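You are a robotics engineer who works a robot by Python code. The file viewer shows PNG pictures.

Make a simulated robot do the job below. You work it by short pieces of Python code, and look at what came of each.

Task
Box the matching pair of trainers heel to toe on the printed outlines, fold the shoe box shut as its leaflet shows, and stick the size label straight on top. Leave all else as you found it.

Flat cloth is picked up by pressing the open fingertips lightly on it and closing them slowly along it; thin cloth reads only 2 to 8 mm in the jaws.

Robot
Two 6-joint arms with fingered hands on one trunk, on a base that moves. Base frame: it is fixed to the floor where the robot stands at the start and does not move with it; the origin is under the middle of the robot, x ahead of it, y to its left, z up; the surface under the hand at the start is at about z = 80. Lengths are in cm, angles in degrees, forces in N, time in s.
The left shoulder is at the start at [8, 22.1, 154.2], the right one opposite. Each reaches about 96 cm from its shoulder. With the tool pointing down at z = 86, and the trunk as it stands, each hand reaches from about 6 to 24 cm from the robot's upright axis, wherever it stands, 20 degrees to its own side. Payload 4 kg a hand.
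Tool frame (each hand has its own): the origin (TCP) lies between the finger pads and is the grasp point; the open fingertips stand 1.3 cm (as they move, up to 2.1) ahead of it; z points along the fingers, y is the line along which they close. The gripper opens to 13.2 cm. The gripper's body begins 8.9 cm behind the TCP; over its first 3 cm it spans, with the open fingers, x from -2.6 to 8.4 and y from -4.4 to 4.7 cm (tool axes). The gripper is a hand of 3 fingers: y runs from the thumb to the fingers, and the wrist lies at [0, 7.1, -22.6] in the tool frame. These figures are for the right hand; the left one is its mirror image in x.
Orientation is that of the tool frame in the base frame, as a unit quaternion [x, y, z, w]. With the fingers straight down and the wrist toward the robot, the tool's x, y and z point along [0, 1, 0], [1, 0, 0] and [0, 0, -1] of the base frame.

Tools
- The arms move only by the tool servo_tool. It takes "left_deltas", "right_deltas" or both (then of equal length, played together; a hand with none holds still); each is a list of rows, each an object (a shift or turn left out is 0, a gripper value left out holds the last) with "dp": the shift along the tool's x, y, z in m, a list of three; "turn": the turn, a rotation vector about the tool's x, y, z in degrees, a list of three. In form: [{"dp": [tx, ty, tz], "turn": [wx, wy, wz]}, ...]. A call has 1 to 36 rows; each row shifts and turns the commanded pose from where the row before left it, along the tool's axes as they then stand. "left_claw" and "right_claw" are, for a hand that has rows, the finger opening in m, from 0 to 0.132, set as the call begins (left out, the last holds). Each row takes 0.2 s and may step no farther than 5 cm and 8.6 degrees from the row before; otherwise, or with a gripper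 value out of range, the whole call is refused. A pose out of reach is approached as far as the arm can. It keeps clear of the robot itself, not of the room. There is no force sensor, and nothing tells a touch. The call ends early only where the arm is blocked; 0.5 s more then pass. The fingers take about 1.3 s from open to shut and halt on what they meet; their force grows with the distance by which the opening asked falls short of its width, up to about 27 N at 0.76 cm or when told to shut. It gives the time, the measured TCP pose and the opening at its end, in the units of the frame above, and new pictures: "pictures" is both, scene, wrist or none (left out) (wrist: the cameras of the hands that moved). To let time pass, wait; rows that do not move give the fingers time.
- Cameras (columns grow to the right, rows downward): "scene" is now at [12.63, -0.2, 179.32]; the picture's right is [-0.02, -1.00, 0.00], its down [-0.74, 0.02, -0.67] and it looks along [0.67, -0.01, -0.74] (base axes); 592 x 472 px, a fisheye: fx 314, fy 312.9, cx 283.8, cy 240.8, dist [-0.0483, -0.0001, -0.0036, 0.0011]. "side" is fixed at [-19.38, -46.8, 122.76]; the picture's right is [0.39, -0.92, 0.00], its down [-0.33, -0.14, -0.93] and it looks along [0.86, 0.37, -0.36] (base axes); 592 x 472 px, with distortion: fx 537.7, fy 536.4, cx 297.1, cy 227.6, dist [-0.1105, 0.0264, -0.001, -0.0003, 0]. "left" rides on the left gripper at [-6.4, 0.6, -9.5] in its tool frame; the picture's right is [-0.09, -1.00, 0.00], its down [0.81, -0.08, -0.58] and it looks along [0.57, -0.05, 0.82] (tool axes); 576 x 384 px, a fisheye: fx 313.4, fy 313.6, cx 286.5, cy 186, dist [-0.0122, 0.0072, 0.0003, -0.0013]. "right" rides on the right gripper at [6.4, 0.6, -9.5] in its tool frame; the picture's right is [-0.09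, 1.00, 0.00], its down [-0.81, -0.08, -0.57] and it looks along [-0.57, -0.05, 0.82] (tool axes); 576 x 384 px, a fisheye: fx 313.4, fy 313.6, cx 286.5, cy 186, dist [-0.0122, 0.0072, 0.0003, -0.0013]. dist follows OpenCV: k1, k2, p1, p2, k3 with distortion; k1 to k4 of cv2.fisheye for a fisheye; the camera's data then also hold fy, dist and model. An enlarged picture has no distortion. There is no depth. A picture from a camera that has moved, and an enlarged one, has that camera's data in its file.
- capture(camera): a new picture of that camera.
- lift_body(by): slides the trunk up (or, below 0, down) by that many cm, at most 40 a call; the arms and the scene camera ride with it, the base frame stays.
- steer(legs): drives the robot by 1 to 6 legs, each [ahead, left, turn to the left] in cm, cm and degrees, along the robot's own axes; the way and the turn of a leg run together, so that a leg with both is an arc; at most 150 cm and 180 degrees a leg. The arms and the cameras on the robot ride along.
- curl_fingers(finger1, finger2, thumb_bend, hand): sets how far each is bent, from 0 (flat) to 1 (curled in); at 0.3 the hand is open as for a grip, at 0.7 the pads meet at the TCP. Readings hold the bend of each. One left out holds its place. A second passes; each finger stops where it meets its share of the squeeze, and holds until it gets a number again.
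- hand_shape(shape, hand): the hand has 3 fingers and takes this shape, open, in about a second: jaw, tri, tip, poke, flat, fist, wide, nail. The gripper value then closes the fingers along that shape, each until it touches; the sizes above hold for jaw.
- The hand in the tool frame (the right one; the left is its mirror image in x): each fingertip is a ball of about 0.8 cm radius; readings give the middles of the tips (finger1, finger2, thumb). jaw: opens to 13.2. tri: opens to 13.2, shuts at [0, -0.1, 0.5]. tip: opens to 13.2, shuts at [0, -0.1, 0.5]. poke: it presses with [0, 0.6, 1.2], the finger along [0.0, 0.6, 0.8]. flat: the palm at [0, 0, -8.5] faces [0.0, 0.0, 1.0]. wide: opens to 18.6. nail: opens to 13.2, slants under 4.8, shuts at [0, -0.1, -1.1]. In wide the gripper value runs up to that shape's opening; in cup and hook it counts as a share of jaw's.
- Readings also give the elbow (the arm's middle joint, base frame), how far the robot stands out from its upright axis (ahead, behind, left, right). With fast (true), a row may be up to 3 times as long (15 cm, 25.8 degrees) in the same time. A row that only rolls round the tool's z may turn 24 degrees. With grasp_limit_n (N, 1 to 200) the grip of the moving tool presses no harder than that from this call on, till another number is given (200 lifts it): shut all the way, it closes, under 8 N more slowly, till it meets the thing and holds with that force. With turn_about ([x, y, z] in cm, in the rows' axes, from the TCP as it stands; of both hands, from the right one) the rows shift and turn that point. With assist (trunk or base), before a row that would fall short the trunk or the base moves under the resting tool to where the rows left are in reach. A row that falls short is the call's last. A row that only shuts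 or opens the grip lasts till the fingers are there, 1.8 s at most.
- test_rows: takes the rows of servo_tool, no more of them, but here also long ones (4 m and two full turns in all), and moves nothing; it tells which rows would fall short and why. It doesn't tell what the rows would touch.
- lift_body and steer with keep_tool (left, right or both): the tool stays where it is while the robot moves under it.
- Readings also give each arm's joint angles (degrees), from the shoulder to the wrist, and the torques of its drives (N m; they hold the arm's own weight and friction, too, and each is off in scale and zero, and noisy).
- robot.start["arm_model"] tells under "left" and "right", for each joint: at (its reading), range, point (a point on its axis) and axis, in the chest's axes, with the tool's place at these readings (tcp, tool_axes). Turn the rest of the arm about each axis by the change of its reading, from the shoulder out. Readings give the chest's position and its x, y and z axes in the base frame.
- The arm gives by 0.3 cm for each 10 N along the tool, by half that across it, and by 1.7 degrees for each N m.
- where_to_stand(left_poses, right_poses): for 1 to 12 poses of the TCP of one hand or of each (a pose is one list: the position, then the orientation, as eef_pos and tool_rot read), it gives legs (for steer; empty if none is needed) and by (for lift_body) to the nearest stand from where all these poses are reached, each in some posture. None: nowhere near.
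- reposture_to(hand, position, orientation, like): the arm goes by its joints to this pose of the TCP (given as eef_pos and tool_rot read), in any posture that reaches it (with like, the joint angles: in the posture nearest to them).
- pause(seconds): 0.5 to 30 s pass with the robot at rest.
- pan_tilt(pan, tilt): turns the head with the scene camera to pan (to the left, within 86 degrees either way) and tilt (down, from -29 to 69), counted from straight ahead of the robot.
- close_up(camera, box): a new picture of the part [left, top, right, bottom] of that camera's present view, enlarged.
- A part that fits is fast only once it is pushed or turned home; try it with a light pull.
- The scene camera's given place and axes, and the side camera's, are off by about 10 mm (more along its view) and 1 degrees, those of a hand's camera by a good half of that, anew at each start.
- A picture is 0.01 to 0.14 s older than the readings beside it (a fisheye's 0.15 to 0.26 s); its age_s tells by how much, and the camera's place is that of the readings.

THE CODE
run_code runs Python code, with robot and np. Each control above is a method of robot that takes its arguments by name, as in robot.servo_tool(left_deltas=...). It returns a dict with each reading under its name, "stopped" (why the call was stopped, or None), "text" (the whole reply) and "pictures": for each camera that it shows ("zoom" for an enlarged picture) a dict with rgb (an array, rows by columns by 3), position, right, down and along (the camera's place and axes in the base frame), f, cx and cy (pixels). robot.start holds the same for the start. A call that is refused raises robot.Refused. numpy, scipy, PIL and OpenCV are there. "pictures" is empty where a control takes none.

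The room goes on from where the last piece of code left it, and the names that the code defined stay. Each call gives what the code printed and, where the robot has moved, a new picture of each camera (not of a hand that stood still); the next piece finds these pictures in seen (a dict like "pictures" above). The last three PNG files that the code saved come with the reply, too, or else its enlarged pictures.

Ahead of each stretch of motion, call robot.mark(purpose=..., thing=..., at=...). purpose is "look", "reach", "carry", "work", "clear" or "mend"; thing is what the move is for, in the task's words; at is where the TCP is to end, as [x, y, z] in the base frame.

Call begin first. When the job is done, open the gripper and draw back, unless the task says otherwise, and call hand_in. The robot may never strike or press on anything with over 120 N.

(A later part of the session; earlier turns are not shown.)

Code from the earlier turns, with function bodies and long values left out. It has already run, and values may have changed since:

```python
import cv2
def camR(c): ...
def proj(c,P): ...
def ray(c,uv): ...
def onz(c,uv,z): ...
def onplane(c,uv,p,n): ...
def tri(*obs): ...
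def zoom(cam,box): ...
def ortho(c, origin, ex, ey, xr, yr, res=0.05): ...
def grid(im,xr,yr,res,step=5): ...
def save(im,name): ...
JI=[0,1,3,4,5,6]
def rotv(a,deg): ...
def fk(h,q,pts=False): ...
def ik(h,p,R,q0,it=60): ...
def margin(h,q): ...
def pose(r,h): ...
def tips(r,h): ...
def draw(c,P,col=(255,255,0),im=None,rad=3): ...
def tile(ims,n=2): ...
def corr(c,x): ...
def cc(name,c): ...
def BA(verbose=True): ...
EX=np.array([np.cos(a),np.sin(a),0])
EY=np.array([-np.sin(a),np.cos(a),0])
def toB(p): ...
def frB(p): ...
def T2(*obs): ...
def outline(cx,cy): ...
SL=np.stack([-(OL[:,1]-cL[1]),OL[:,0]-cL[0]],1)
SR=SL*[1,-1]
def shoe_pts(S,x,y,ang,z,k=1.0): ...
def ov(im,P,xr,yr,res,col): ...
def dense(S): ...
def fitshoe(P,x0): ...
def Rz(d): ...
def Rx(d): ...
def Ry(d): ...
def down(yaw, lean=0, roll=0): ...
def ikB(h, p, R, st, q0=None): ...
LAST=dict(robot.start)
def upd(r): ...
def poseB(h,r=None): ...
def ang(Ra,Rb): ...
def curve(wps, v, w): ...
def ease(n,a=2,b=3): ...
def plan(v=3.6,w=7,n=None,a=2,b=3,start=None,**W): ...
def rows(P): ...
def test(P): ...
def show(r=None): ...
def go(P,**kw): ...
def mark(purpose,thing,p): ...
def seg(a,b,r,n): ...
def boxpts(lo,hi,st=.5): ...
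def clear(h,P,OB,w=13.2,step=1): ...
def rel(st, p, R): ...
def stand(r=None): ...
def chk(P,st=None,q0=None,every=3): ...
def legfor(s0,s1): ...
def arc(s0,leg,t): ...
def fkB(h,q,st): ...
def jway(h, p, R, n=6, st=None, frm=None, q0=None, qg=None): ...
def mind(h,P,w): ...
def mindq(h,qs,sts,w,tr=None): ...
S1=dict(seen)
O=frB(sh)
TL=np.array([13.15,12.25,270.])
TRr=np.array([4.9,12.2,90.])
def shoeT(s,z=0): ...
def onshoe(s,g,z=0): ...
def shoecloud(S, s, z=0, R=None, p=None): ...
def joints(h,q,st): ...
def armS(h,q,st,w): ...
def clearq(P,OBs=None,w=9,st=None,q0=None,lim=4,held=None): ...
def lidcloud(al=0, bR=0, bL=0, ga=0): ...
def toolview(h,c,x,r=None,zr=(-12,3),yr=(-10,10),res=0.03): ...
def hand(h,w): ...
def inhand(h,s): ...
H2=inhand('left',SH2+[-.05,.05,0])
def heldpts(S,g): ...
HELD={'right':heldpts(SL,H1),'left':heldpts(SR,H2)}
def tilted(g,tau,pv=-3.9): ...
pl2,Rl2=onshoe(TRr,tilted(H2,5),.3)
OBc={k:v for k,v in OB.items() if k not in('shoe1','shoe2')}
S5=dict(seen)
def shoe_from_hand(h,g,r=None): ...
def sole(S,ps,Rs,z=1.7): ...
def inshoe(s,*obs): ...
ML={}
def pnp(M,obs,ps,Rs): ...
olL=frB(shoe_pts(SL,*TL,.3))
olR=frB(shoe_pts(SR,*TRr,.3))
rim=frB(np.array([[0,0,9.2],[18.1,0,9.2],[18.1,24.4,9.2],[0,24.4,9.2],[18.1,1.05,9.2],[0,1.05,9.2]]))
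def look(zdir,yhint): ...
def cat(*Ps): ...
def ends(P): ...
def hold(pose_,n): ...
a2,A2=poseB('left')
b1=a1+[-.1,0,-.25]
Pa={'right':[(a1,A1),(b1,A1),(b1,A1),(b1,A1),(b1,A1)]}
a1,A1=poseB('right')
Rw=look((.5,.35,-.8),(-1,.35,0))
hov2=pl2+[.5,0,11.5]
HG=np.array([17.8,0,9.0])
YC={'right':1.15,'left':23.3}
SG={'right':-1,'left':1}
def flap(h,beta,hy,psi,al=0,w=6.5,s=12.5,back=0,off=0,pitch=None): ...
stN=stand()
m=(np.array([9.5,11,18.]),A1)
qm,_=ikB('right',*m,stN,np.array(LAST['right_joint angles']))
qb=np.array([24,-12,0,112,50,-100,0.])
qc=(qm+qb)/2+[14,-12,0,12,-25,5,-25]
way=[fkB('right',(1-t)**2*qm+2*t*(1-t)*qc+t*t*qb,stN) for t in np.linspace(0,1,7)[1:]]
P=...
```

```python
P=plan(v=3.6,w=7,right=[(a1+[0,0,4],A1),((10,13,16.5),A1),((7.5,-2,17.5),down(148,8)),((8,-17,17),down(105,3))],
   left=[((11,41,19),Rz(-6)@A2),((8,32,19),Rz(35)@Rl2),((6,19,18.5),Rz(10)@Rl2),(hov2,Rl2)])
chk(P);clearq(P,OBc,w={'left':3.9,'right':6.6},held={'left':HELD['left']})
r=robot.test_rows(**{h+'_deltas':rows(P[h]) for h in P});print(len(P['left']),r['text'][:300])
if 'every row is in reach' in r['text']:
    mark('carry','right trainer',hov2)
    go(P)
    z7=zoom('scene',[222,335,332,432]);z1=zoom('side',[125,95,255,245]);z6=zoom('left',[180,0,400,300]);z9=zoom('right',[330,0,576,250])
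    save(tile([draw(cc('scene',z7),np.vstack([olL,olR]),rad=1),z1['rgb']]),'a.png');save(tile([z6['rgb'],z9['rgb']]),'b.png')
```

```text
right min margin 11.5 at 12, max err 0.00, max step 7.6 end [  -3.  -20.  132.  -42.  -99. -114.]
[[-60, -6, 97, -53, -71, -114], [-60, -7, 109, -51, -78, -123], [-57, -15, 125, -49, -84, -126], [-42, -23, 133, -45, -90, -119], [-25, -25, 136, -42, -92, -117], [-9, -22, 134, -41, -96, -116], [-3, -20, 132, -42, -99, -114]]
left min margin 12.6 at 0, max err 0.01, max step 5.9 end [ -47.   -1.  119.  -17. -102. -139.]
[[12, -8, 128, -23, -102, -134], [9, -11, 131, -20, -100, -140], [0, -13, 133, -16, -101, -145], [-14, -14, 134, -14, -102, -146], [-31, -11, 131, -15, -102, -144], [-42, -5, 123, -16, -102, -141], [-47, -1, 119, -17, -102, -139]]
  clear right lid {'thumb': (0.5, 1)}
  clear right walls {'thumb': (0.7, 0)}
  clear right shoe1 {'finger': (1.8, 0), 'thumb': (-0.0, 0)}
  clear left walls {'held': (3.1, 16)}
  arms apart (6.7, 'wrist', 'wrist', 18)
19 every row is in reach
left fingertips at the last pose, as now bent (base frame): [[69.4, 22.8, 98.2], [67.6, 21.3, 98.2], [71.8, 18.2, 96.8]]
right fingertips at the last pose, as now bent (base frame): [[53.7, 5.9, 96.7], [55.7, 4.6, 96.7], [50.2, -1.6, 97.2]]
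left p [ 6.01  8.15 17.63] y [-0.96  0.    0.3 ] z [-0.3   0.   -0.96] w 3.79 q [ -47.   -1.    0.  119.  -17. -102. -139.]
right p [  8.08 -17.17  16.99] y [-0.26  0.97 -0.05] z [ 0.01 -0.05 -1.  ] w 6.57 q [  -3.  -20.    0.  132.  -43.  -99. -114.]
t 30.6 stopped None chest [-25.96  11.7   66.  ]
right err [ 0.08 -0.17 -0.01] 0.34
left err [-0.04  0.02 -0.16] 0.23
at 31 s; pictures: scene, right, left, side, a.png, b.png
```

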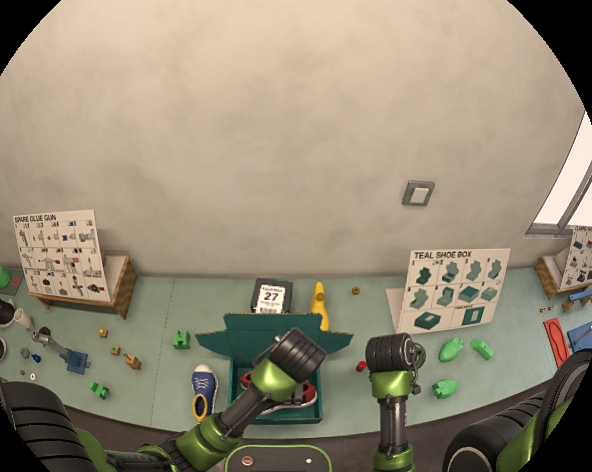

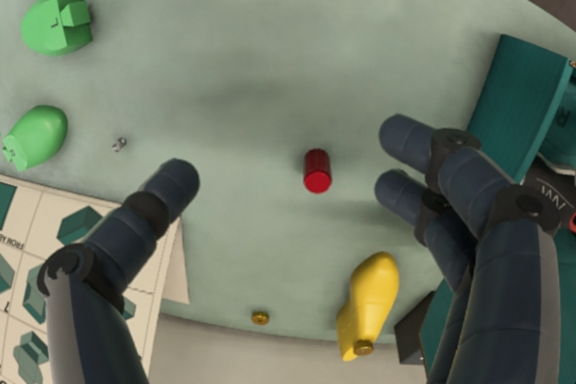

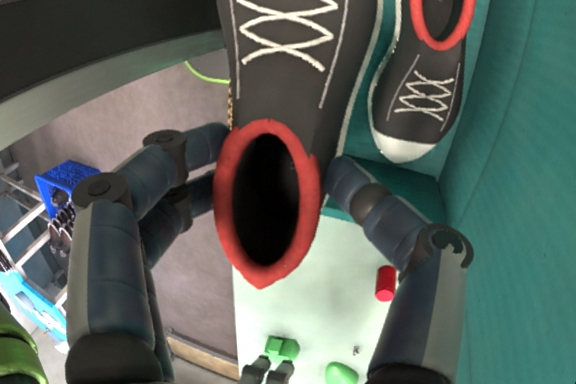

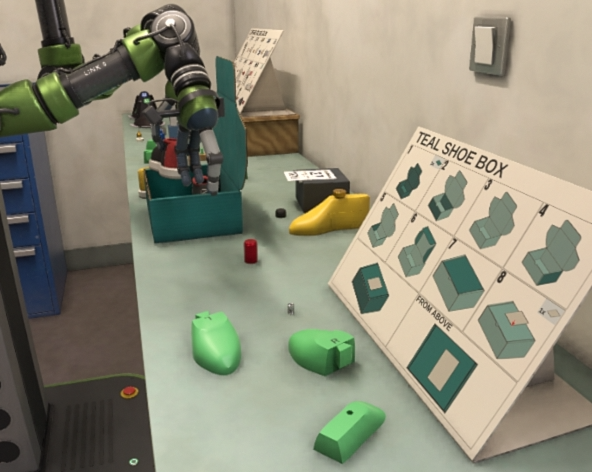

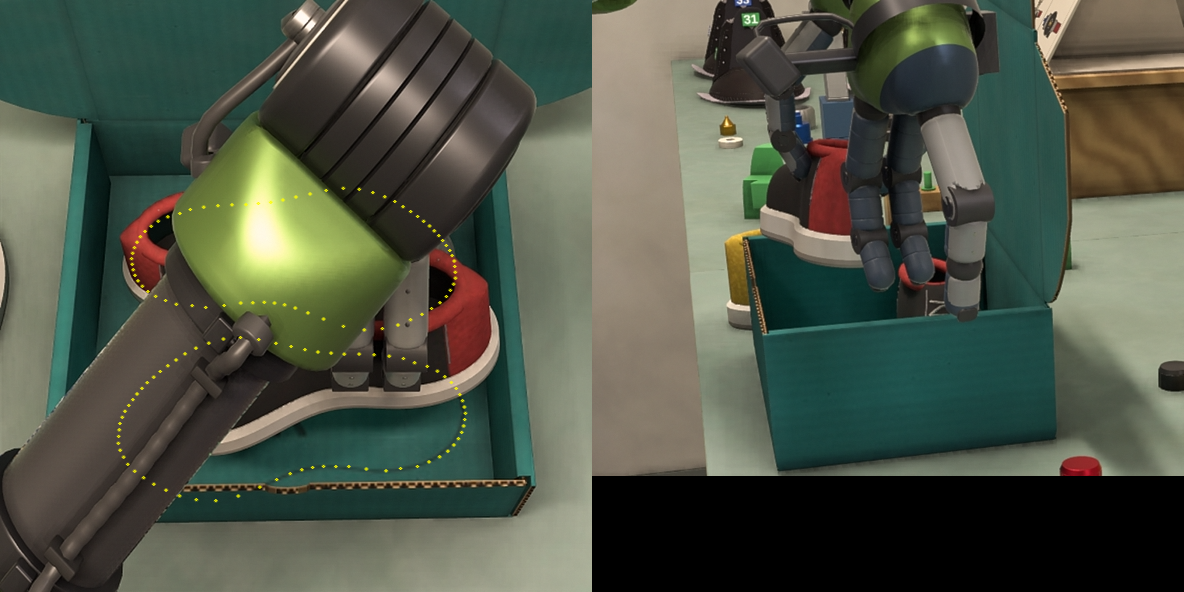

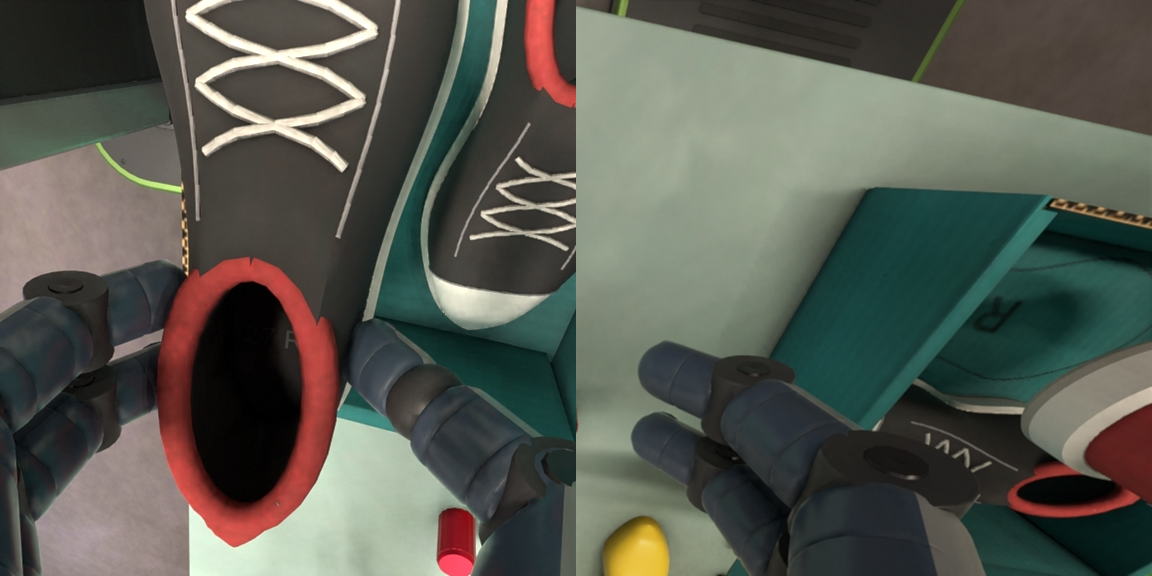

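```python
R6=dict(LAST)
za=zoom('scene',[258,372,322,424]);zb=zoom('side',[140,128,200,185]);zc=zoom('left',[340,0,500,190])
o2=[('left',z6,k,uv) for k,uv in dict(slit=(251,259),heel=(235,546),stL=(199,219),stR=(339,237),laL=(205,152),laR=(345,167)).items()]
o2+=[('scene',z7,'heel',(488,281))]
ps,Rs=shoe_from_hand('left',H2);Rs2=Rs@Ry(6);ps2=poseB('left')[0]-Rs2@(H2[0]+[0,0,.1])
sb=sole(SR,ps2,Rs2,1.8)
save(tile([draw(cc('scene',za),sb,rad=1),draw(cc('side',zb),np.vstack([sb,sole(SR,ps2,Rs2,0)]),rad=1)]),'a.png')
save(draw(cc('left',zc),frB(shoe_pts(SL,*TL,2.1)),rad=1),'b.png')
oL=[('left',z6,k,uv) for k,uv in dict(stR=(529,124),laR=(518,159)).items()]
for n,c,k,uv in oL: print(k,toB(onz(cc(n,c),uv,O[2]+.3+ML[k][2])),shoeT(TL)[0]+Rz(TL[2])@ML[k])
print('heel',toB(onz(cc('scene',z7),(121,238),O[2]+.3+ML['heel'][2])),shoeT(TL)[0]+Rz(TL[2])@ML['heel'])
```

```text
stR [11.47 13.08  7.03] [11.91 13.1   6.73]
laR [11.56 11.88  6.48] [11.93 11.93  6.18]
heel [12.26 21.78  6.93] [12.85 21.86  6.63]
at 31 s; pictures: a.png, b.png
```

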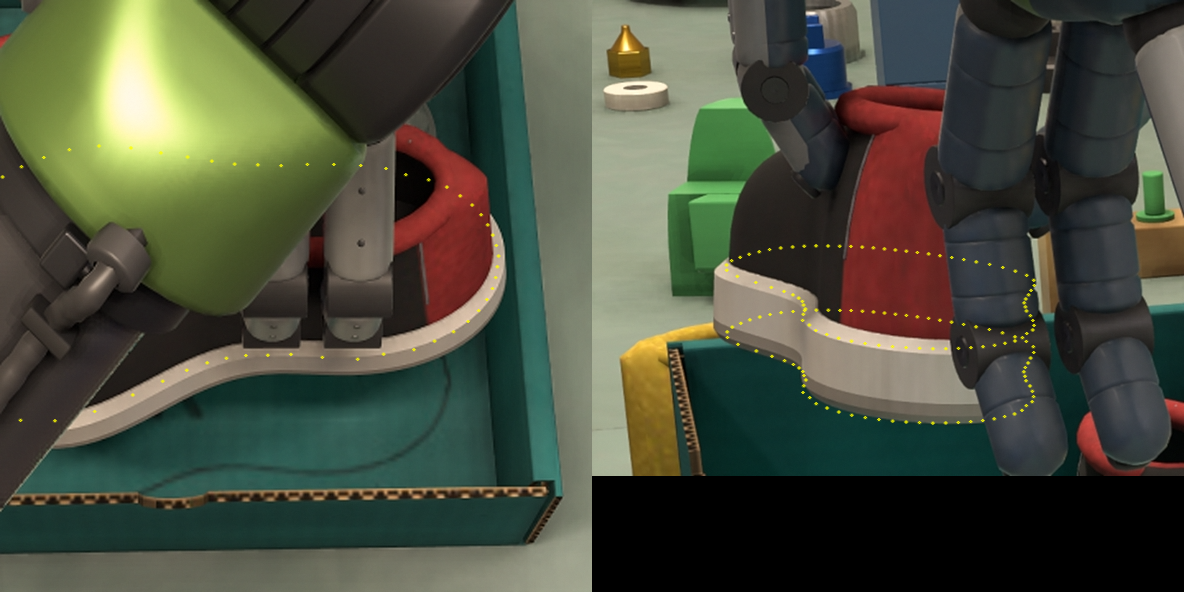

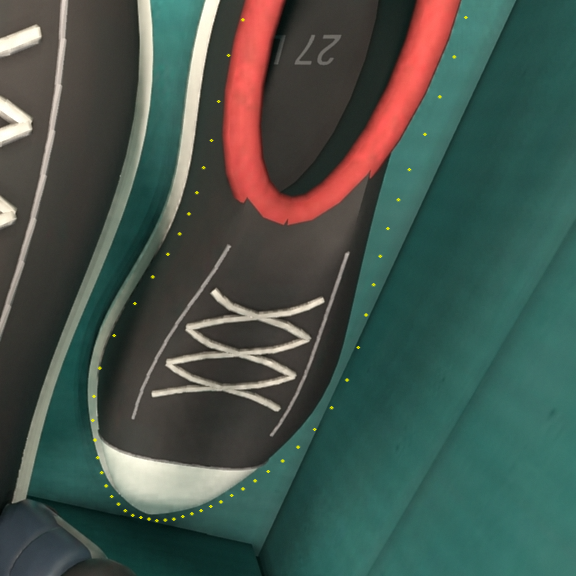

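```python
psB=ps2+[-.17,-.15,0];RsB=Rz(.7)@Rs2
p,R=poseB('left');H2n=(RsB.T@(p-psB),RsB.T@R);HELD['left']=heldpts(SR,H2n)
pl2,Rl2=onshoe(TRr+[.2,0,0],tilted(H2n,5),.15);print(pl2,Rl2[:,2],Rl2[:,1])
P=plan(v=2.2,w=4,b=3,left=[(pl2+[.15,0,6],Rl2),(pl2,Rl2)])
OBc['shoe1']=shoecloud(SL,TL+[-.35,0,1],.3)
chk(P);clearq(P,{k:OBc[k] for k in('walls','lid','shoe1')},w=3.8,held=HELD)
mark('carry','right trainer',pl2)
r=go(P);print(r['left_fingertips'])
z7=zoom('scene',[222,335,332,432]);z1=zoom('side',[125,95,255,245])
save(tile([draw(cc('scene',z7),np.vstack([olL,olR]),rad=1),z1['rgb']]),'a.png')
```

```text
[5.89 8.27 6.25] [-0.29  0.11 -0.95] [-0.96 -0.01  0.29]
left min margin 13.4 at 0, max err 0.01, max step 3.8 end [ -50.   -2.  100.  -20.  -87. -134.]
[[-47, -1, 118, -16, -102, -139], [-49, 0, 111, -20, -98, -139], [-49, -2, 102, -20, -90, -135]]
  clear left walls {'held': (1.0, 8), 'finger': (1.2, 8)}
  clear left shoe1 {'held': (0.8, 7), 'thumb': (0.5, 8)}
left p [5.76 8.36 6.38] y [-0.96 -0.01  0.29] z [-0.29  0.11 -0.95] w 3.79 q [ -50.   -2.    0.  101.  -21.  -88. -134.]
right p [  8.07 -17.16  17.  ] y [-0.26  0.96 -0.05] z [ 0.01 -0.05 -1.  ] w 6.57 q [  -3.  -20.    0.  132.  -43.  -99. -114.]
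t 32.7 stopped None chest [-25.97  11.69  66.  ]
left err [-0.13  0.09  0.13] 0.3
[[-1.22, 2.63, 0.49], [1.18, 2.57, 0.52], [-0.01, -2.72, 0.43]]
at 33 s; pictures: scene, left, side, a.png
```

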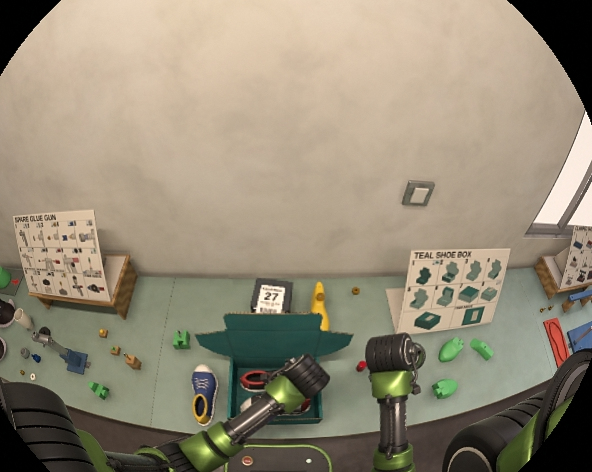

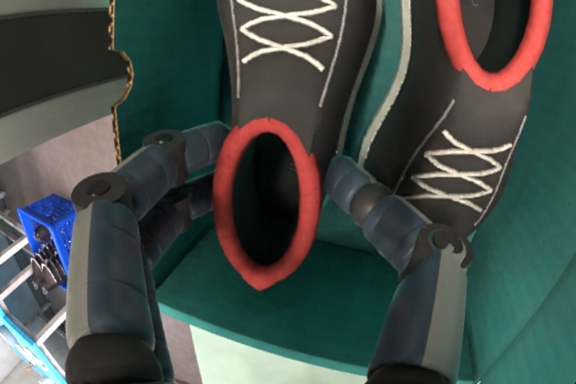

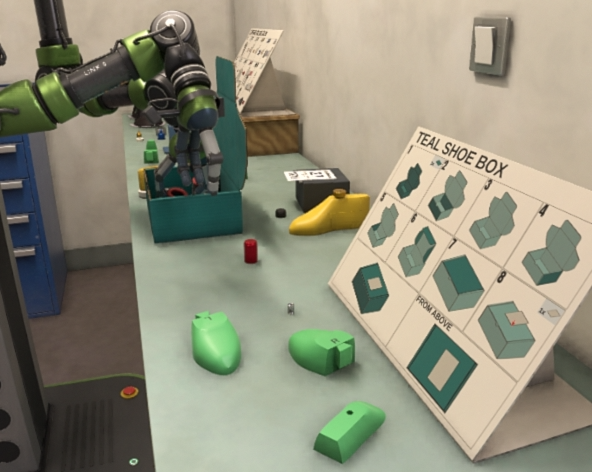

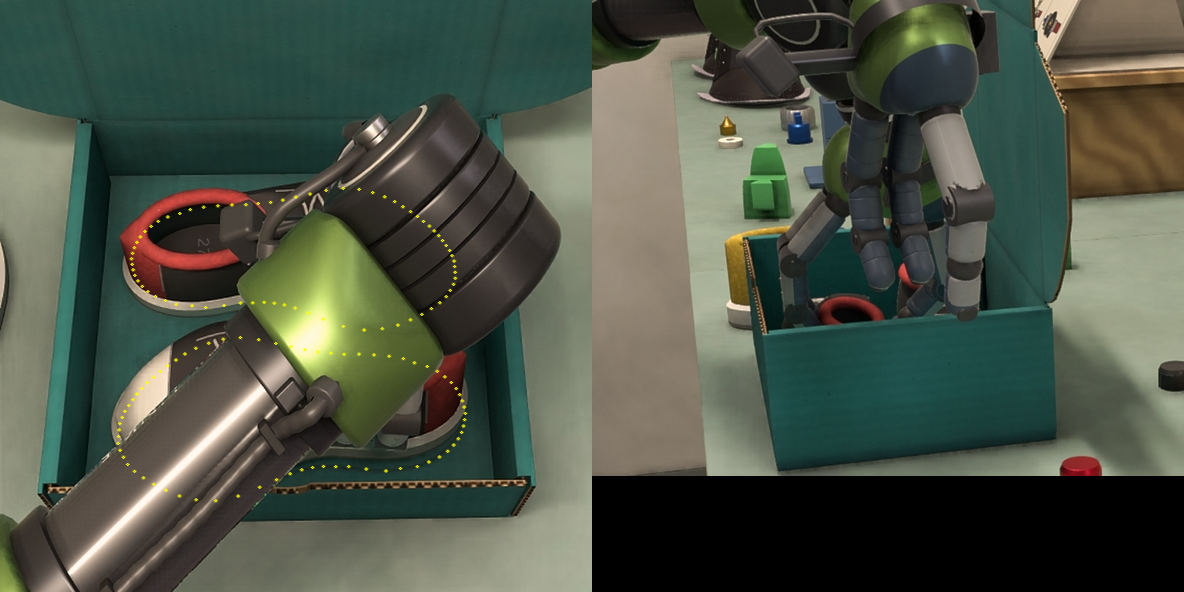

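```python
a2,A2=poseB('left');b2=a2+[.1,0,-.3]
Pa={'left':[(a2,A2)]+[(b2,A2)]*4}
Pb=plan(v=3.6,w=7,start={'left':(b2,A2)},left=[(b2+[0,0,4],A2),((6.5,11,16),A2),((7.5,26,17.5),down(-148,0)),((8,41,17),down(-105,3))])
P=cat(Pa,Pb);OBc['shoe2']=shoecloud(SR,TRr+[.2,0,0],.3)
chk(P);clearq(P,OBc,w=6.2)
r=robot.test_rows(**{h+'_deltas':rows(P[h]) for h in P});print(len(P['left']),r['text'][:200])
if 'every row is in reach' in r['text']:
    mark('clear','right trainer',P['left'][-1][0])
    go(P,left_claw=0.062)
    z7=zoom('scene',[222,335,332,432])
    xr=(-3,22);yr=(-2,27)
    i1=grid(ortho(cc('scene',z7),O+[0,0,2.1],EX,EY,xr,yr,0.04),xr,yr,0.04)
    save(ov(i1,np.vstack([shoe_pts(SL,*TL,0),shoe_pts(SR,*TRr,0)]),xr,yr,.04,(255,255,0)),'a.png');save(z7['rgb'],'b.png')
```

```text
left min margin 11.9 at 16, max err 0.00, max step 5.3 end [  -2.  -19.  132.  -42.  -98. -115.]
[[-50, -2, 100, -21, -88, -134], [-50, -2, 100, -21, -87, -134], [-50, -2, 105, -21, -92, -136], [-45, -3, 118, -21, -101, -144], [-38, -14, 130, -28, -96, -135], [-28, -21, 135, -35, -92, -125], [-16, -22, 135, -39, -94, -121], [-5, -20, 133, -42, -97, -116]]
  clear left lid {'thumb': (3.4, 10), 'body': (3.6, 9)}
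  clear left walls {'finger': (0.2, 0)}
  clear left shoe1 {'thumb': (-0.5, 1)}
  clear left shoe2 {'finger': (0.4, 4), 'thumb': (1.2, 0)}
24 every row is in reach
left fingertips at the last pose, as now bent (base frame): [[93.5, 39.9, 96.4], [94.5, 37.8, 96.4], [98.8, 41.2, 96.8]]
left p [ 8.32 41.02 16.83] y [-0.26 -0.96 -0.05] z [ 0.01  0.05 -1.  ] w 6.2 q [  -2.  -19.    0.  132.  -42.  -98. -115.]
right p [  8.04 -17.05  17.01] y [-0.26  0.96 -0.05] z [ 0.01 -0.05 -1.  ] w 6.57 q [  -3.  -20.    0.  132.  -43.  -99. -114.]
t 37.9 stopped None chest [-25.97  11.74  66.11]
left err [ 0.32  0.02 -0.17] 0.3
at 38 s; pictures: scene, left, side, a.png, b.png
```

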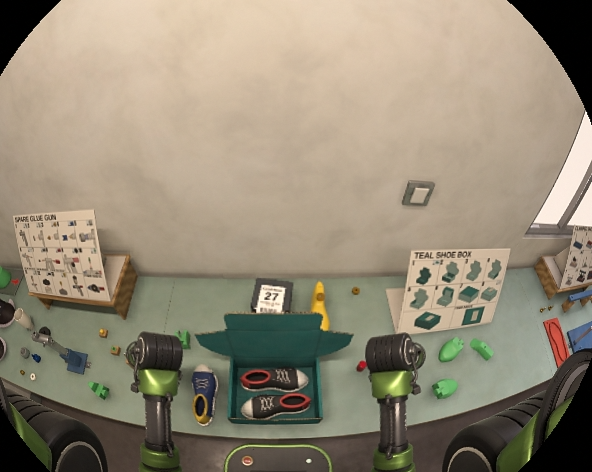

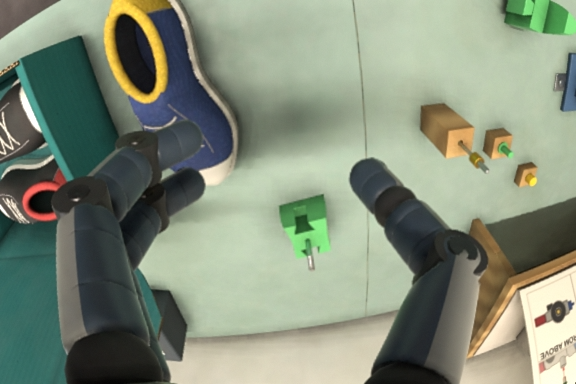

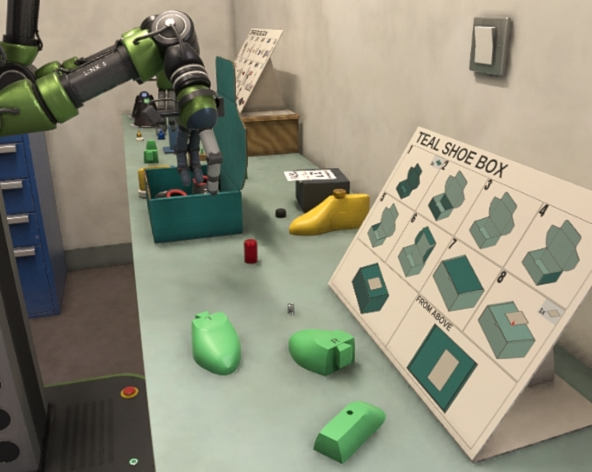

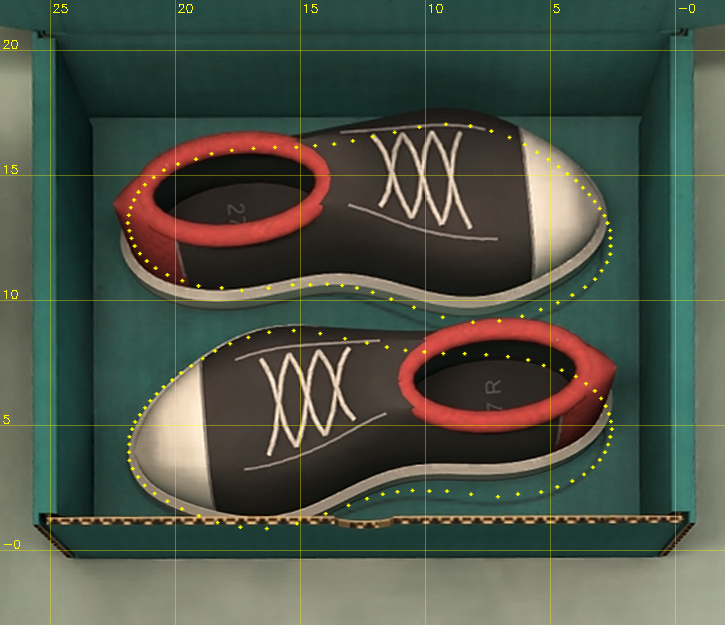

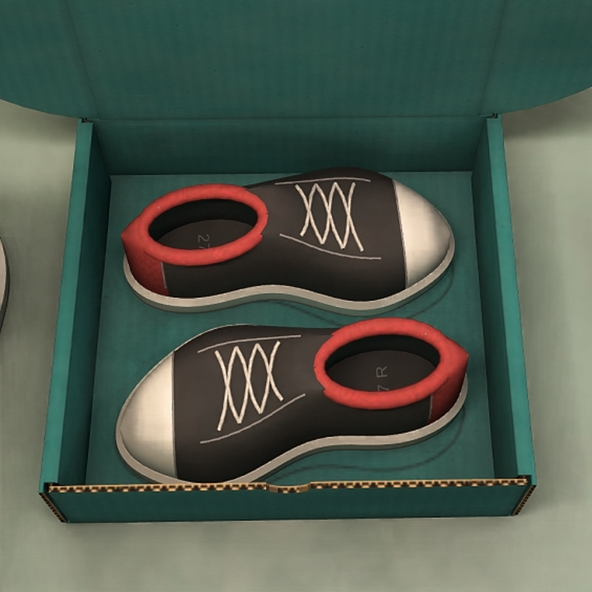

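```python
z10=zoom('scene',[232,358,316,422])
xr=(-1,19);yr=(0,24.5);res=.025
i1=grid(ortho(cc('scene',z10),O+[0,0,2.05],EX,EY,xr,yr,res),xr,yr,res)
save(i1,'a.png')
PL=np.array([(22-v*.04,27-u*.04) for u,v in [(123,250),(135,275),(165,294),(210,299),(270,292),(335,282),(390,292),(440,305),(480,305),(540,289),(585,262),(606,230)]])
PR=np.array([(22-v*.04,27-u*.04) for u,v in [(130,450),(140,480),(175,508),(330,508),(380,484),(430,473),(500,473),(550,465),(590,445),(606,420),(160,385),(230,335),(280,324)]])
fitshoe(PL,(13.2,12.3,274));fitshoe(PR,(5.4,12.2,94))
```

```text
L [ 13.33  12.53 275.93   1.01] 0.06843364459865199
R [ 13.76  11.8  275.62   1.1 ] 0.2825639835134404
L [ 5.35 12.22 98.69  1.02] 0.38036390341711035
R [ 5.4  12.22 94.17  1.01] 0.06658196014610906
at 38 s; pictures: a.png
```

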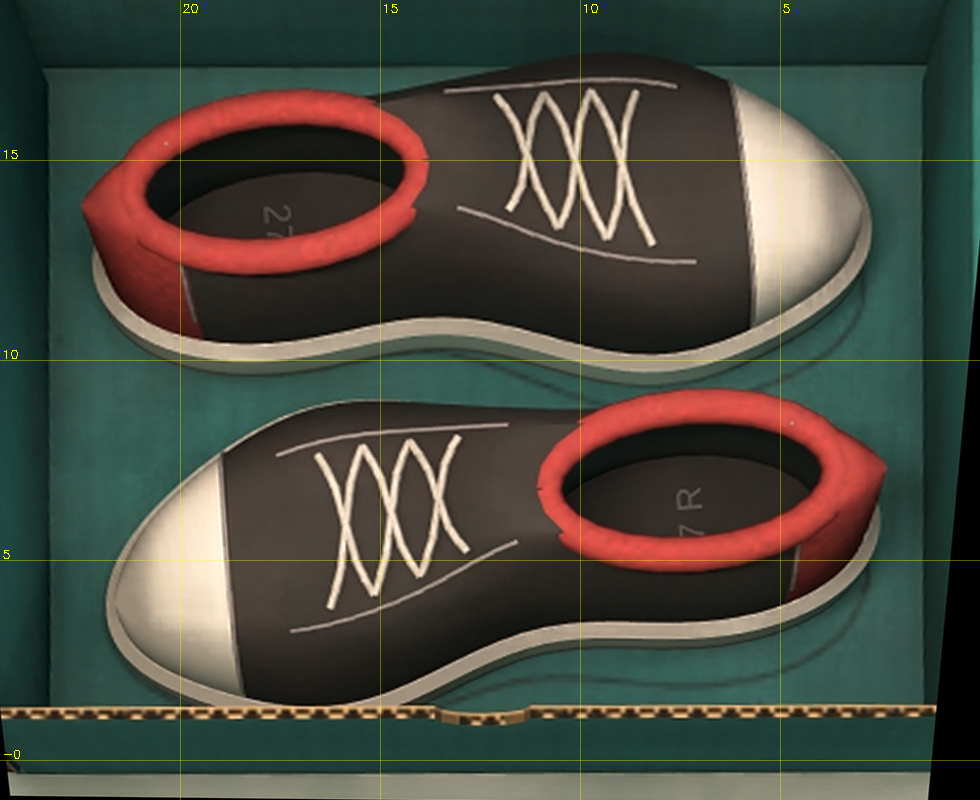

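```python
SLn=np.array([13.33,12.53,275.9]);SRn=np.array([5.4,12.22,94.2])
OBc['shoe1']=shoecloud(SL,SLn,.3);OBc['shoe2']=shoecloud(SR,SRn,.3)
e=np.array([9.75,12.3,5.75]);Re=down(-84.8)
P=plan(v=3.6,w=6,left=[((9,28,16),down(-96)),(e+[0,1,7.5],Re),(e+[0,0,3.5],Re),(e,Re)])
P['right']=hold(poseB('right'),len(P['left'])-1)
chk(P);clearq(P,OBc,w={'left':10.6,'right':6.6});del P['right'];test(P)
```

```text
left min margin -19.3 at 9, max err 0.00, max step 8.0 end [ -45.    4.   91.  -30. -124.  -50.]
[[-2, -19, 131, -42, -98, -115], [-15, -16, 128, -44, -110, -102], [-32, -7, 119, -43, -126, -83], [-44, 3, 105, -36, -134, -61], [-45, 4, 93, -30, -125, -51]]
right min margin 15.6 at 0, max err 0.00, max step 0.0 end [  -3.  -19.  131.  -43.  -99. -114.]
[[-3, -19, 131, -43, -99, -114], [-3, -19, 131, -43, -99, -114], [-3, -19, 131, -43, -99, -114], [-3, -19, 131, -43, -99, -114], [-3, -19, 131, -43, -99, -114]]
  clear left lid {'body': (3.1, 9), 'wrist': (2.5, 13)}
  clear left walls {'finger': (3.9, 12), 'thumb': (3.9, 13)}
  clear left shoe1 {'thumb': (0.6, 13), 'finger': (-0.2, 13)}
  clear left shoe2 {'finger': (0.3, 13), 'thumb': (1.3, 13)}
  arms apart (5.3, 'wrist', 'wrist', 10)
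13 rows; left hand would fall short: row 5, 6, 7, 8, 9 (row 5: joint 5 at its end (1 is at the shoulder); short by 3.7 cm and 3.0 degrees; the last pose is in reach with the trunk moved by 10.0 cm; with assist the robot looks for a place from which the rows are in reach)
left fingertips at the last pose, as now bent (base frame): [[72.2, 17.9, 85.5], [73.9, 16.3, 85.5], [78.5, 22.8, 85.6]]
at 38 s; pictures: scene, side
```

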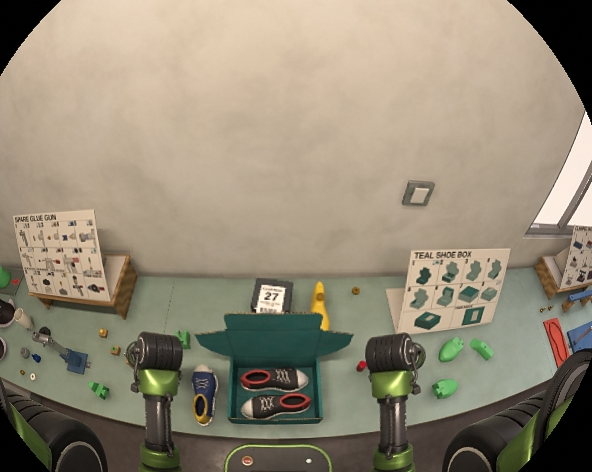

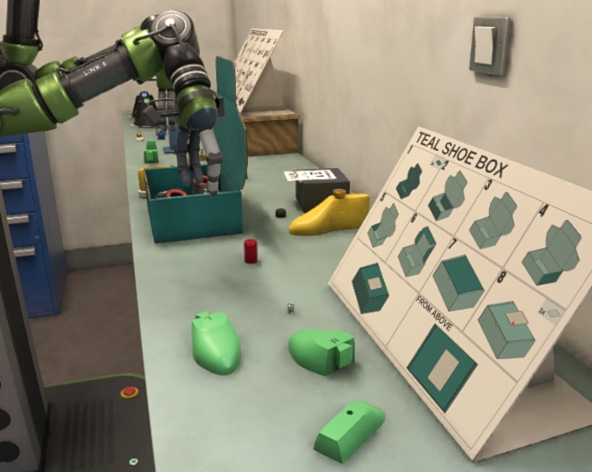

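```python
for tl,ln in((14,0),(18,0),(14,-6),(18,-6),(22,-6)):
    Re=Rz(5.2)@Ry(-tl)@down(-90,ln);o=[]
    for dz,x in((0,0),(4,5),(8,14)):
        q,er=ikB('left',e+[0,0,dz],Ry(-x)@Re,stand(),np.array([-40,0,0,100,-30,-110,-60.]));o.append(np.round(q[JI]).astype(int).tolist())
    print(tl,ln,o)
print(Re[:,2],Re[:,1])
```

```text
14 0 [[-51, -1, 96, -35, -120, -39], [-54, -3, 103, -40, -123, -40], [-58, -5, 110, -47, -124, -37]]
18 0 [[-53, -3, 97, -37, -118, -36], [-56, -4, 104, -42, -122, -36], [-60, -6, 110, -49, -123, -34]]
14 -6 [[-49, -5, 100, -32, -115, -40], [-52, -6, 108, -36, -118, -40], [-57, -9, 115, -43, -119, -37]]
18 -6 [[-52, -6, 101, -34, -113, -37], [-54, -8, 108, -38, -117, -36], [-59, -10, 114, -45, -118, -33]]
22 -6 [[-54, -7, 101, -36, -112, -33], [-56, -9, 108, -41, -115, -33], [-61, -11, 114, -48, -117, -29]]
[ 0.38 -0.07 -0.92] [ 0.05 -0.99  0.1 ]
at 38 s; pictures: none, as the robot has not moved
```

```python
for X in(-53,-55,-57):
  st=(X,12.2,0,146.35);print(st)
  for tl,ln in((6,0),(12,0),(10,-4)):
    Re=Rz(5.2)@Ry(-tl)@down(-90,ln);o=[]
    for dz,x in((0,0),(4,5),(8,16)):
        q,er=ikB('left',e+[0,0,dz],Ry(-x)@Re,st,np.array([-40,20,0,60,-30,-110,-60.]));o.append(str(np.round(q[JI]).astype(int).tolist())+('!%.1f'%er if er>.1 else ''))
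    print(tl,ln,o)
  for h0 in(30,35):
    q,er=ikB('right',*flap('right',0,h0,35),st,np.array([10,30,0,40,40,-100,40.]));print('flap',h0,np.round(q[JI]),round(er,2))
```

```text
(-53, 12.2, 0, 146.35)
6 0 ['[-29, 44, 28, -35, -93, -49]', '[-30, 35, 51, -38, -102, -54]', '[-32, 27, 69, -43, -103, -53]']
12 0 ['[-30, 37, 40, -38, -95, -47]', '[-31, 31, 57, -41, -100, -50]', '[-34, 24, 72, -46, -101, -48]']
10 -4 ['[-29, 36, 44, -34, -94, -51]', '[-30, 30, 60, -37, -99, -53]', '[-32, 23, 75, -42, -100, -51]']
flap 30 [  15.   40.   46.   59. -115.    7.] 0.0
flap 35 [  15.   36.   54.   62. -113.   13.] 0.01
(-55, 12.2, 0, 146.35)
6 0 ['[-28, 60, -5, -36, -78, -40]!0.8', '[-29, 40, 43, -38, -98, -52]', '[-31, 31, 64, -43, -101, -52]']
12 0 ['[-29, 44, 28, -38, -89, -45]', '[-30, 35, 50, -41, -98, -49]', '[-32, 27, 67, -46, -99, -48]']
10 -4 ['[-28, 42, 33, -35, -90, -49]', '[-29, 34, 53, -37, -97, -53]', '[-31, 26, 70, -42, -98, -51]']
flap 30 [  14.   46.   35.   57. -112.    3.] 0.0
flap 35 [  14.   41.   45.   60. -111.   10.] 0.0
(-57, 12.2, 0, 146.35)
6 0 ['[-27, 49, 20, -35, -90, -49]!2.6', '[-28, 46, 32, -38, -94, -50]', '[-30, 34, 58, -43, -99, -51]']
12 0 ['[-28, 50, 17, -38, -85, -42]!1.0', '[-29, 40, 42, -41, -94, -48]', '[-31, 31, 62, -46, -97, -47]']
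10 -4 ['[-27, 54, 9, -35, -79, -43]!0.3', '[-28, 38, 46, -37, -93, -51]', '[-30, 30, 65, -42, -95, -50]']
flap 30 [  14.   56.   16.   55. -107.   -5.] 0.31
flap 35 [  14.   47.   34.   59. -107.    5.] 0.0
at 38 s; pictures: none, as the robot has not moved
```

```python
xr=(-130,20);yr=(-60,120)
im=grid(ortho(S1['scene'],O*[1,1,0],EX,EY,xr,yr,0.25),xr,yr,0.25,20)
cv2.circle(im,(int((yr[1]-12.2)/.25),int((xr[1]+55)/.25)),int(36/.25),(255,0,0),1)
save(im,'a.png')
for uv in [(75,215),(60,240),(25,290),(10,200)]: print(toB(onz(cc('left',S5['left']),uv,0)))
```

```text
[  63.69 -158.16  -80.3 ]
[  84.3  -209.27  -80.3 ]
[ 173.96 -464.3   -80.3 ]
[  35.41 -261.77  -80.3 ]
at 38 s; pictures: a.png
```

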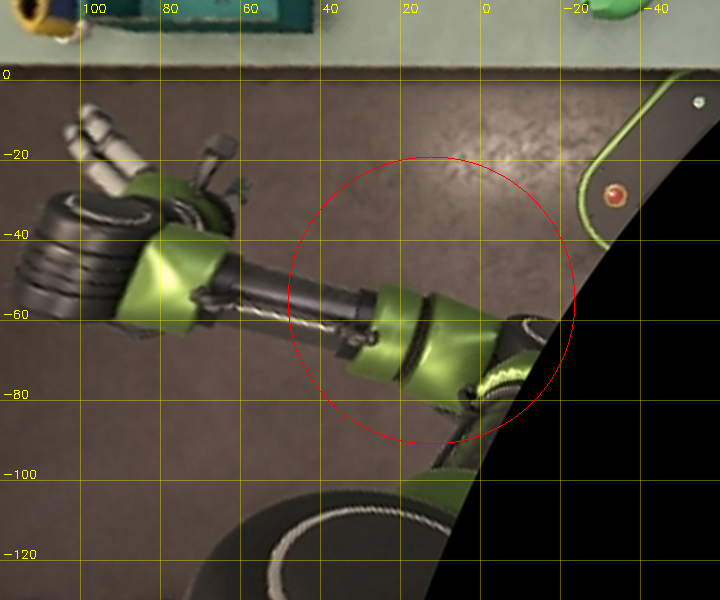

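```python
st=stand();print(st);leg=legfor(st[:3],(-54.8,12.2,0));print(leg)
mark('reach','shoe box',poseB('left')[0]+[-28,0,0])
r=upd(robot.steer(legs=[leg]));show();print(stand())
z7=zoom('scene',[195,250,355,385])
lidc=frB(np.array([[17.95,1.15,26.7],[17.95,23.3,26.7],[17.95,-7.15,23.2],[17.95,31.6,23.2]]))
save(draw(cc('scene',z7),np.vstack([rim,lidc]),(255,0,0),draw(cc('scene',z7),frB(np.vstack([shoe_pts(SL,*SLn,2.05),shoe_pts(SR,*SRn,2.05)])),rad=1)),'a.png')
```

```text
(np.float64(-26.656446250520144), np.float64(11.742098864017294), np.float64(0.053837950396367185), 146.41)
[-28.14333654543526, 0.471123640351205, -0.053837950396367185]
left p [-20.19  41.61  16.76] y [-0.26 -0.97 -0.05] z [ 0.01  0.05 -1.  ] w 6.2 q [  -2.  -20.    0.  132.  -42.  -98. -115.]
right p [-20.06 -16.49  16.95] y [-0.26  0.96 -0.05] z [ 0.01 -0.05 -1.  ] w 6.57 q [  -3.  -20.    0.  132.  -43.  -99. -114.]
t 40.4 stopped None chest [-54.28  12.07  66.03]
(np.float64(-54.97488120641624), np.float64(12.062644994037127), np.float64(0.26081602400094817), 146.33)
at 40 s; pictures: scene, right, left, side, a.png
```

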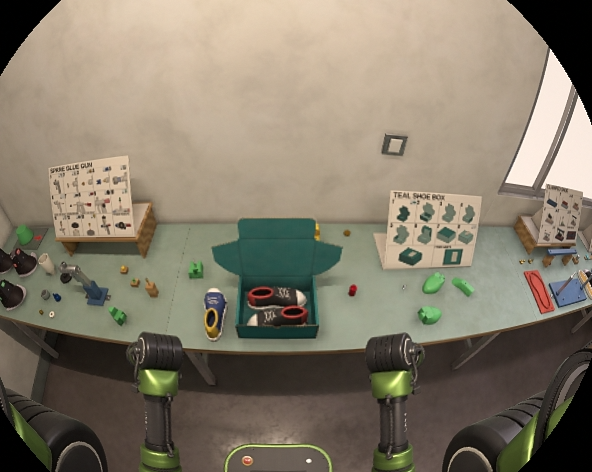

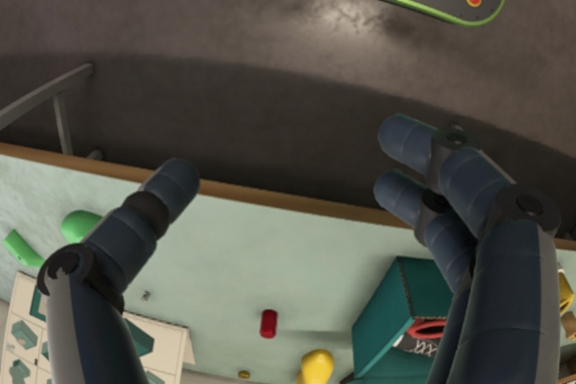

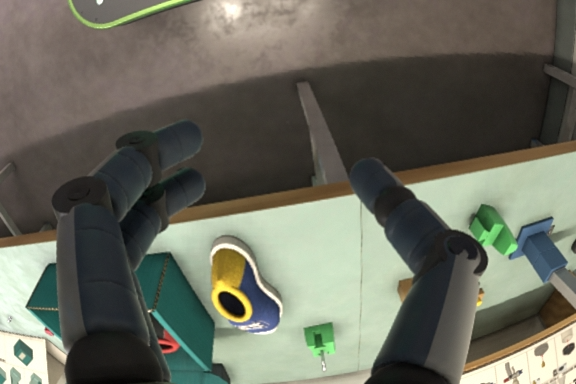

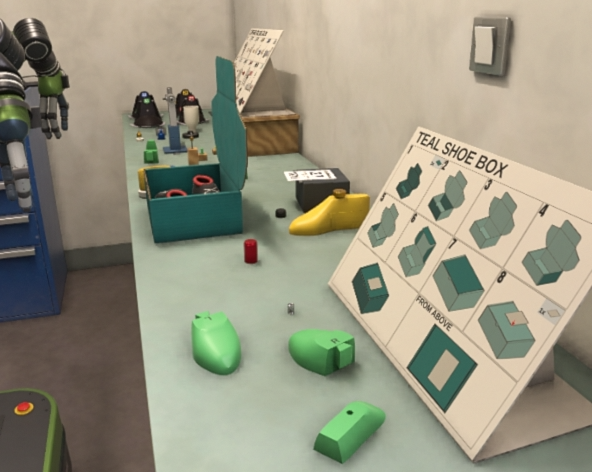

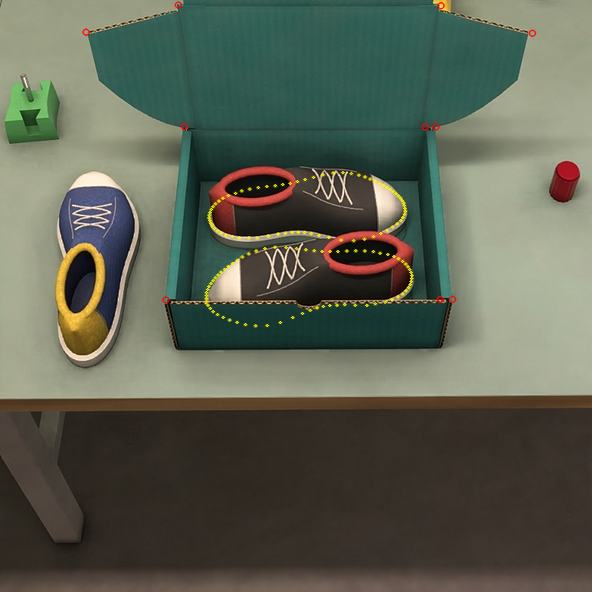

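```python
stF=stand()
Re=Rz(5.2)@Ry(-12)@down(-90,0);e=np.array([9.85,12.3,5.75])
preR=flap('right',0,35,35,back=7)
wayR=jway('right',*preR,n=6,qg=np.array([14,30,0,60,60,-110,10.]));print(np.array([w_[0] for w_ in wayR]))
P=plan(v=3.8,w=8,left=[((-4,26,17),Ry(-22)@down(-96)),(e+[-1,1,8],Ry(-10)@Re),(e+[0,0,3.5],Ry(-3)@Re),(e,Re)],right=wayR)
chk(P);clearq(P,OBc,w={'left':10.6,'right':5});test(P)
```

```text
[[-12.56 -10.85  13.37]
 [ -5.18  -7.14  12.81]
 [  1.67  -5.69  14.29]
 [  7.46  -6.18  17.04]
 [ 11.74  -7.91  20.81]
 [ 14.3  -10.35  25.77]]
left min margin 9.7 at 15, max err 0.01, max step 12.5 end [-29.  44.  27. -38. -89. -45.]
[[-2, -19, 131, -42, -98, -115], [-8, -17, 129, -43, -98, -105], [-16, -12, 124, -45, -98, -91], [-23, -5, 116, -47, -100, -81], [-27, 6, 104, -48, -104, -74], [-29, 19, 85, -46, -105, -63], [-31, 28, 67, -44, -102, -53], [-30, 40, 38, -39, -94, -48]]
right min margin -5.1 at 23, max err 0.00, max step 6.9 end [  19.   36.   61.   64. -120.   18.]
[[-3, -19, 131, -42, -99, -114], [-1, -14, 125, -32, -101, -101], [2, -6, 115, -17, -105, -83], [6, 2, 105, -2, -107, -64], [9, 9, 95, 13, -110, -46], [12, 17, 85, 29, -113, -26], [15, 26, 74, 44, -116, -6], [19, 33, 64, 60, -119, 12]]
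  clear left walls {'thumb': (4.0, 23), 'finger': (3.9, 23), 'cam': (3.5, 23)}
  clear left shoe1 {'thumb': (0.4, 23), 'finger': (-0.1, 23)}
  clear left shoe2 {'finger': (0.2, 23), 'thumb': (1.4, 23)}
  clear right lid {'finger': (2.1, 19)}
  arms apart (8.7, 'wrist', 'thumb', 21)
23 rows; right hand would fall short: row 17, 18, 19, 20, 21, 22, 23 (row 17: joint 5 at its end (1 is at the shoulder); short by 0.9 cm and 4.0 degrees; the last pose is in reach with the trunk moved by 10.0 cm; with assist the robot looks for a place from which the rows are in reach)
left fingertips at the last pose, as now bent (base frame): [[72.3, 17.6, 85.3], [74.0, 16.0, 85.8], [78.6, 22.6, 85.6]]
right fingertips at the last pose, as now bent (base frame): [[63.2, -2.4, 106.7], [61.9, -2.6, 104.8], [61.6, 5.8, 105.8]]
at 40 s; pictures: scene, side
```

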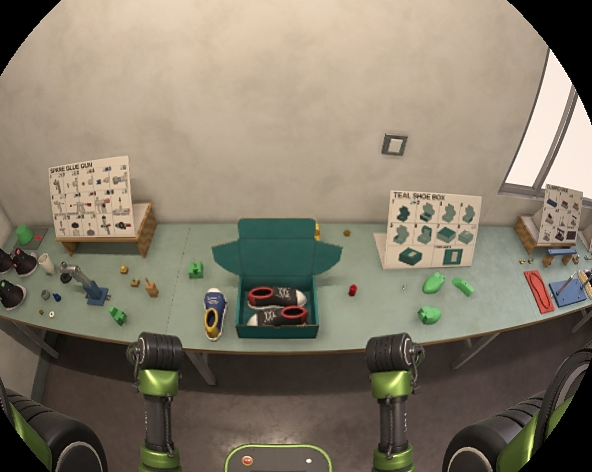

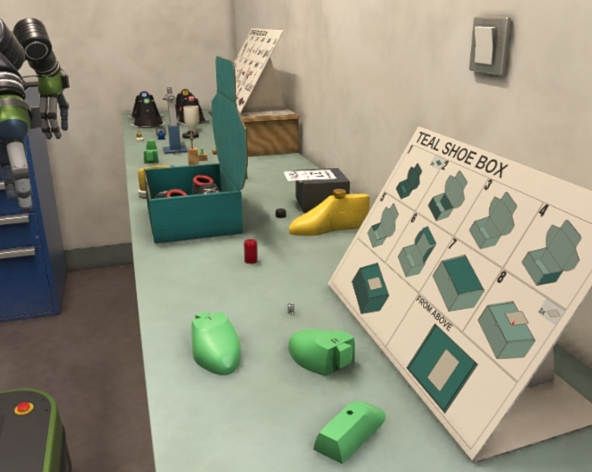

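```python
def preflap(h):
    p,R=flap(h,0,45,33);return p+[-.6,SG[h]*6,0],R
preR=preflap('right')
wayR=jway('right',*preR,n=6,qg=np.array([14,30,0,60,60,-110,10.]));print(np.array([w_[0] for w_ in wayR]))
wayR=[(p+[0,-3*np.sin(np.pi*(i+1)/6),1*np.sin(np.pi*(i+1)/6)],R) for i,(p,R) in enumerate(wayR)]
P=plan(v=3.8,w=8,left=[((-4,26,17),Ry(-22)@down(-96)),(e+[-1,1,8],Ry(-10)@Re),(e+[0,0,3.5],Ry(-3)@Re),(e,Re)],right=wayR)
chk(P);clearq(P,OBc,w={'left':10.6,'right':6.6})
r=robot.test_rows(**{h+'_deltas':rows(P[h]) for h in P});print(len(P['left']),r['text'][:300])
if 'every row is in reach' in r['text']:
    mark('mend','matching pair of trainers',e)
    go(P,left_claw=0.106)
    z7=zoom('scene',[230,270,325,345]);z1=zoom('side',[135,130,255,225])
    tp=tips(LAST,'left');print(toB(tp))
    save(tile([draw(cc('scene',z7),tp),draw(cc('side',z1),tp)]),'a.png')
```

```text
[[-12.35 -10.99  12.73]
 [ -4.75  -7.31  11.5 ]
 [  2.44  -5.95  12.38]
 [  8.73  -6.7   14.52]
 [ 13.64  -8.84  17.59]
 [ 16.93 -11.62  21.75]]
left min margin 9.6 at 15, max err 0.01, max step 11.8 end [-29.  44.  27. -38. -89. -45.]
[[-2, -19, 131, -42, -98, -115], [-8, -17, 129, -43, -98, -106], [-16, -13, 125, -45, -98, -92], [-22, -6, 118, -47, -100, -82], [-26, 4, 107, -48, -103, -75], [-29, 16, 90, -47, -105, -66], [-31, 26, 71, -44, -103, -55], [-30, 37, 46, -40, -97, -50], [-29, 44, 27, -38, -89, -45]]
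right min margin 6.7 at 24, max err 0.01, max step 6.4 end [  20.   35.   55.   64. -108.   14.]
[[-3, -19, 131, -42, -99, -114], [1, -14, 124, -31, -99, -103], [6, -5, 114, -16, -102, -87], [10, 2, 103, -2, -104, -69], [13, 10, 92, 13, -106, -51], [15, 17, 81, 27, -107, -32], [17, 24, 71, 42, -108, -13], [19, 31, 61, 56, -108, 5], [20, 35, 55, 64, -108, 14]]
  clear left walls {'thumb': (4.0, 24), 'finger': (3.9, 24), 'cam': (3.5, 24)}
  clear left shoe1 {'thumb': (0.4, 24), 'finger': (-0.1, 24)}
  clear left shoe2 {'finger': (0.2, 24), 'thumb': (1.4, 24)}
  clear right lid {'finger': (3.0, 18), 'thumb': (3.1, 24)}
  arms apart (10.1, 'wrist', 'thumb', 24)
25 every row is in reach
left fingertips at the last pose, as now bent (base frame): [[72.3, 17.7, 85.2], [74.0, 16.1, 85.7], [78.6, 22.6, 85.6]]
right fingertips at the last pose, as now bent (base frame): [[63.3, -5.4, 102.7], [61.9, -5.3, 100.7], [63.1, 2.9, 101.8]]
left p [10.15 12.11  5.75] y [ 0.09 -1.    0.  ] z [ 0.21  0.01 -0.98] w 10.71 q [-30.  42.   0.  34. -38. -92. -46.]
right p [ 16.91 -11.94  21.85] y [ 0.71 -0.71 -0.  ] z [ 0.59  0.6  -0.54] w 6.57 q [  21.   33.    0.   59.   65. -109.   16.]
t 45.9 stopped None chest [-53.78  12.    66.1 ]
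left err [ 0.3  -0.19  0.  ] 0.27
right err [-0.03 -0.33  0.1 ] 0.21
[[ 9.63  5.94  5.04]
 [12.03  6.13  5.6 ]
 [ 9.7  18.35  5.3 ]]
at 46 s; pictures: scene, right, left, side, a.png
```

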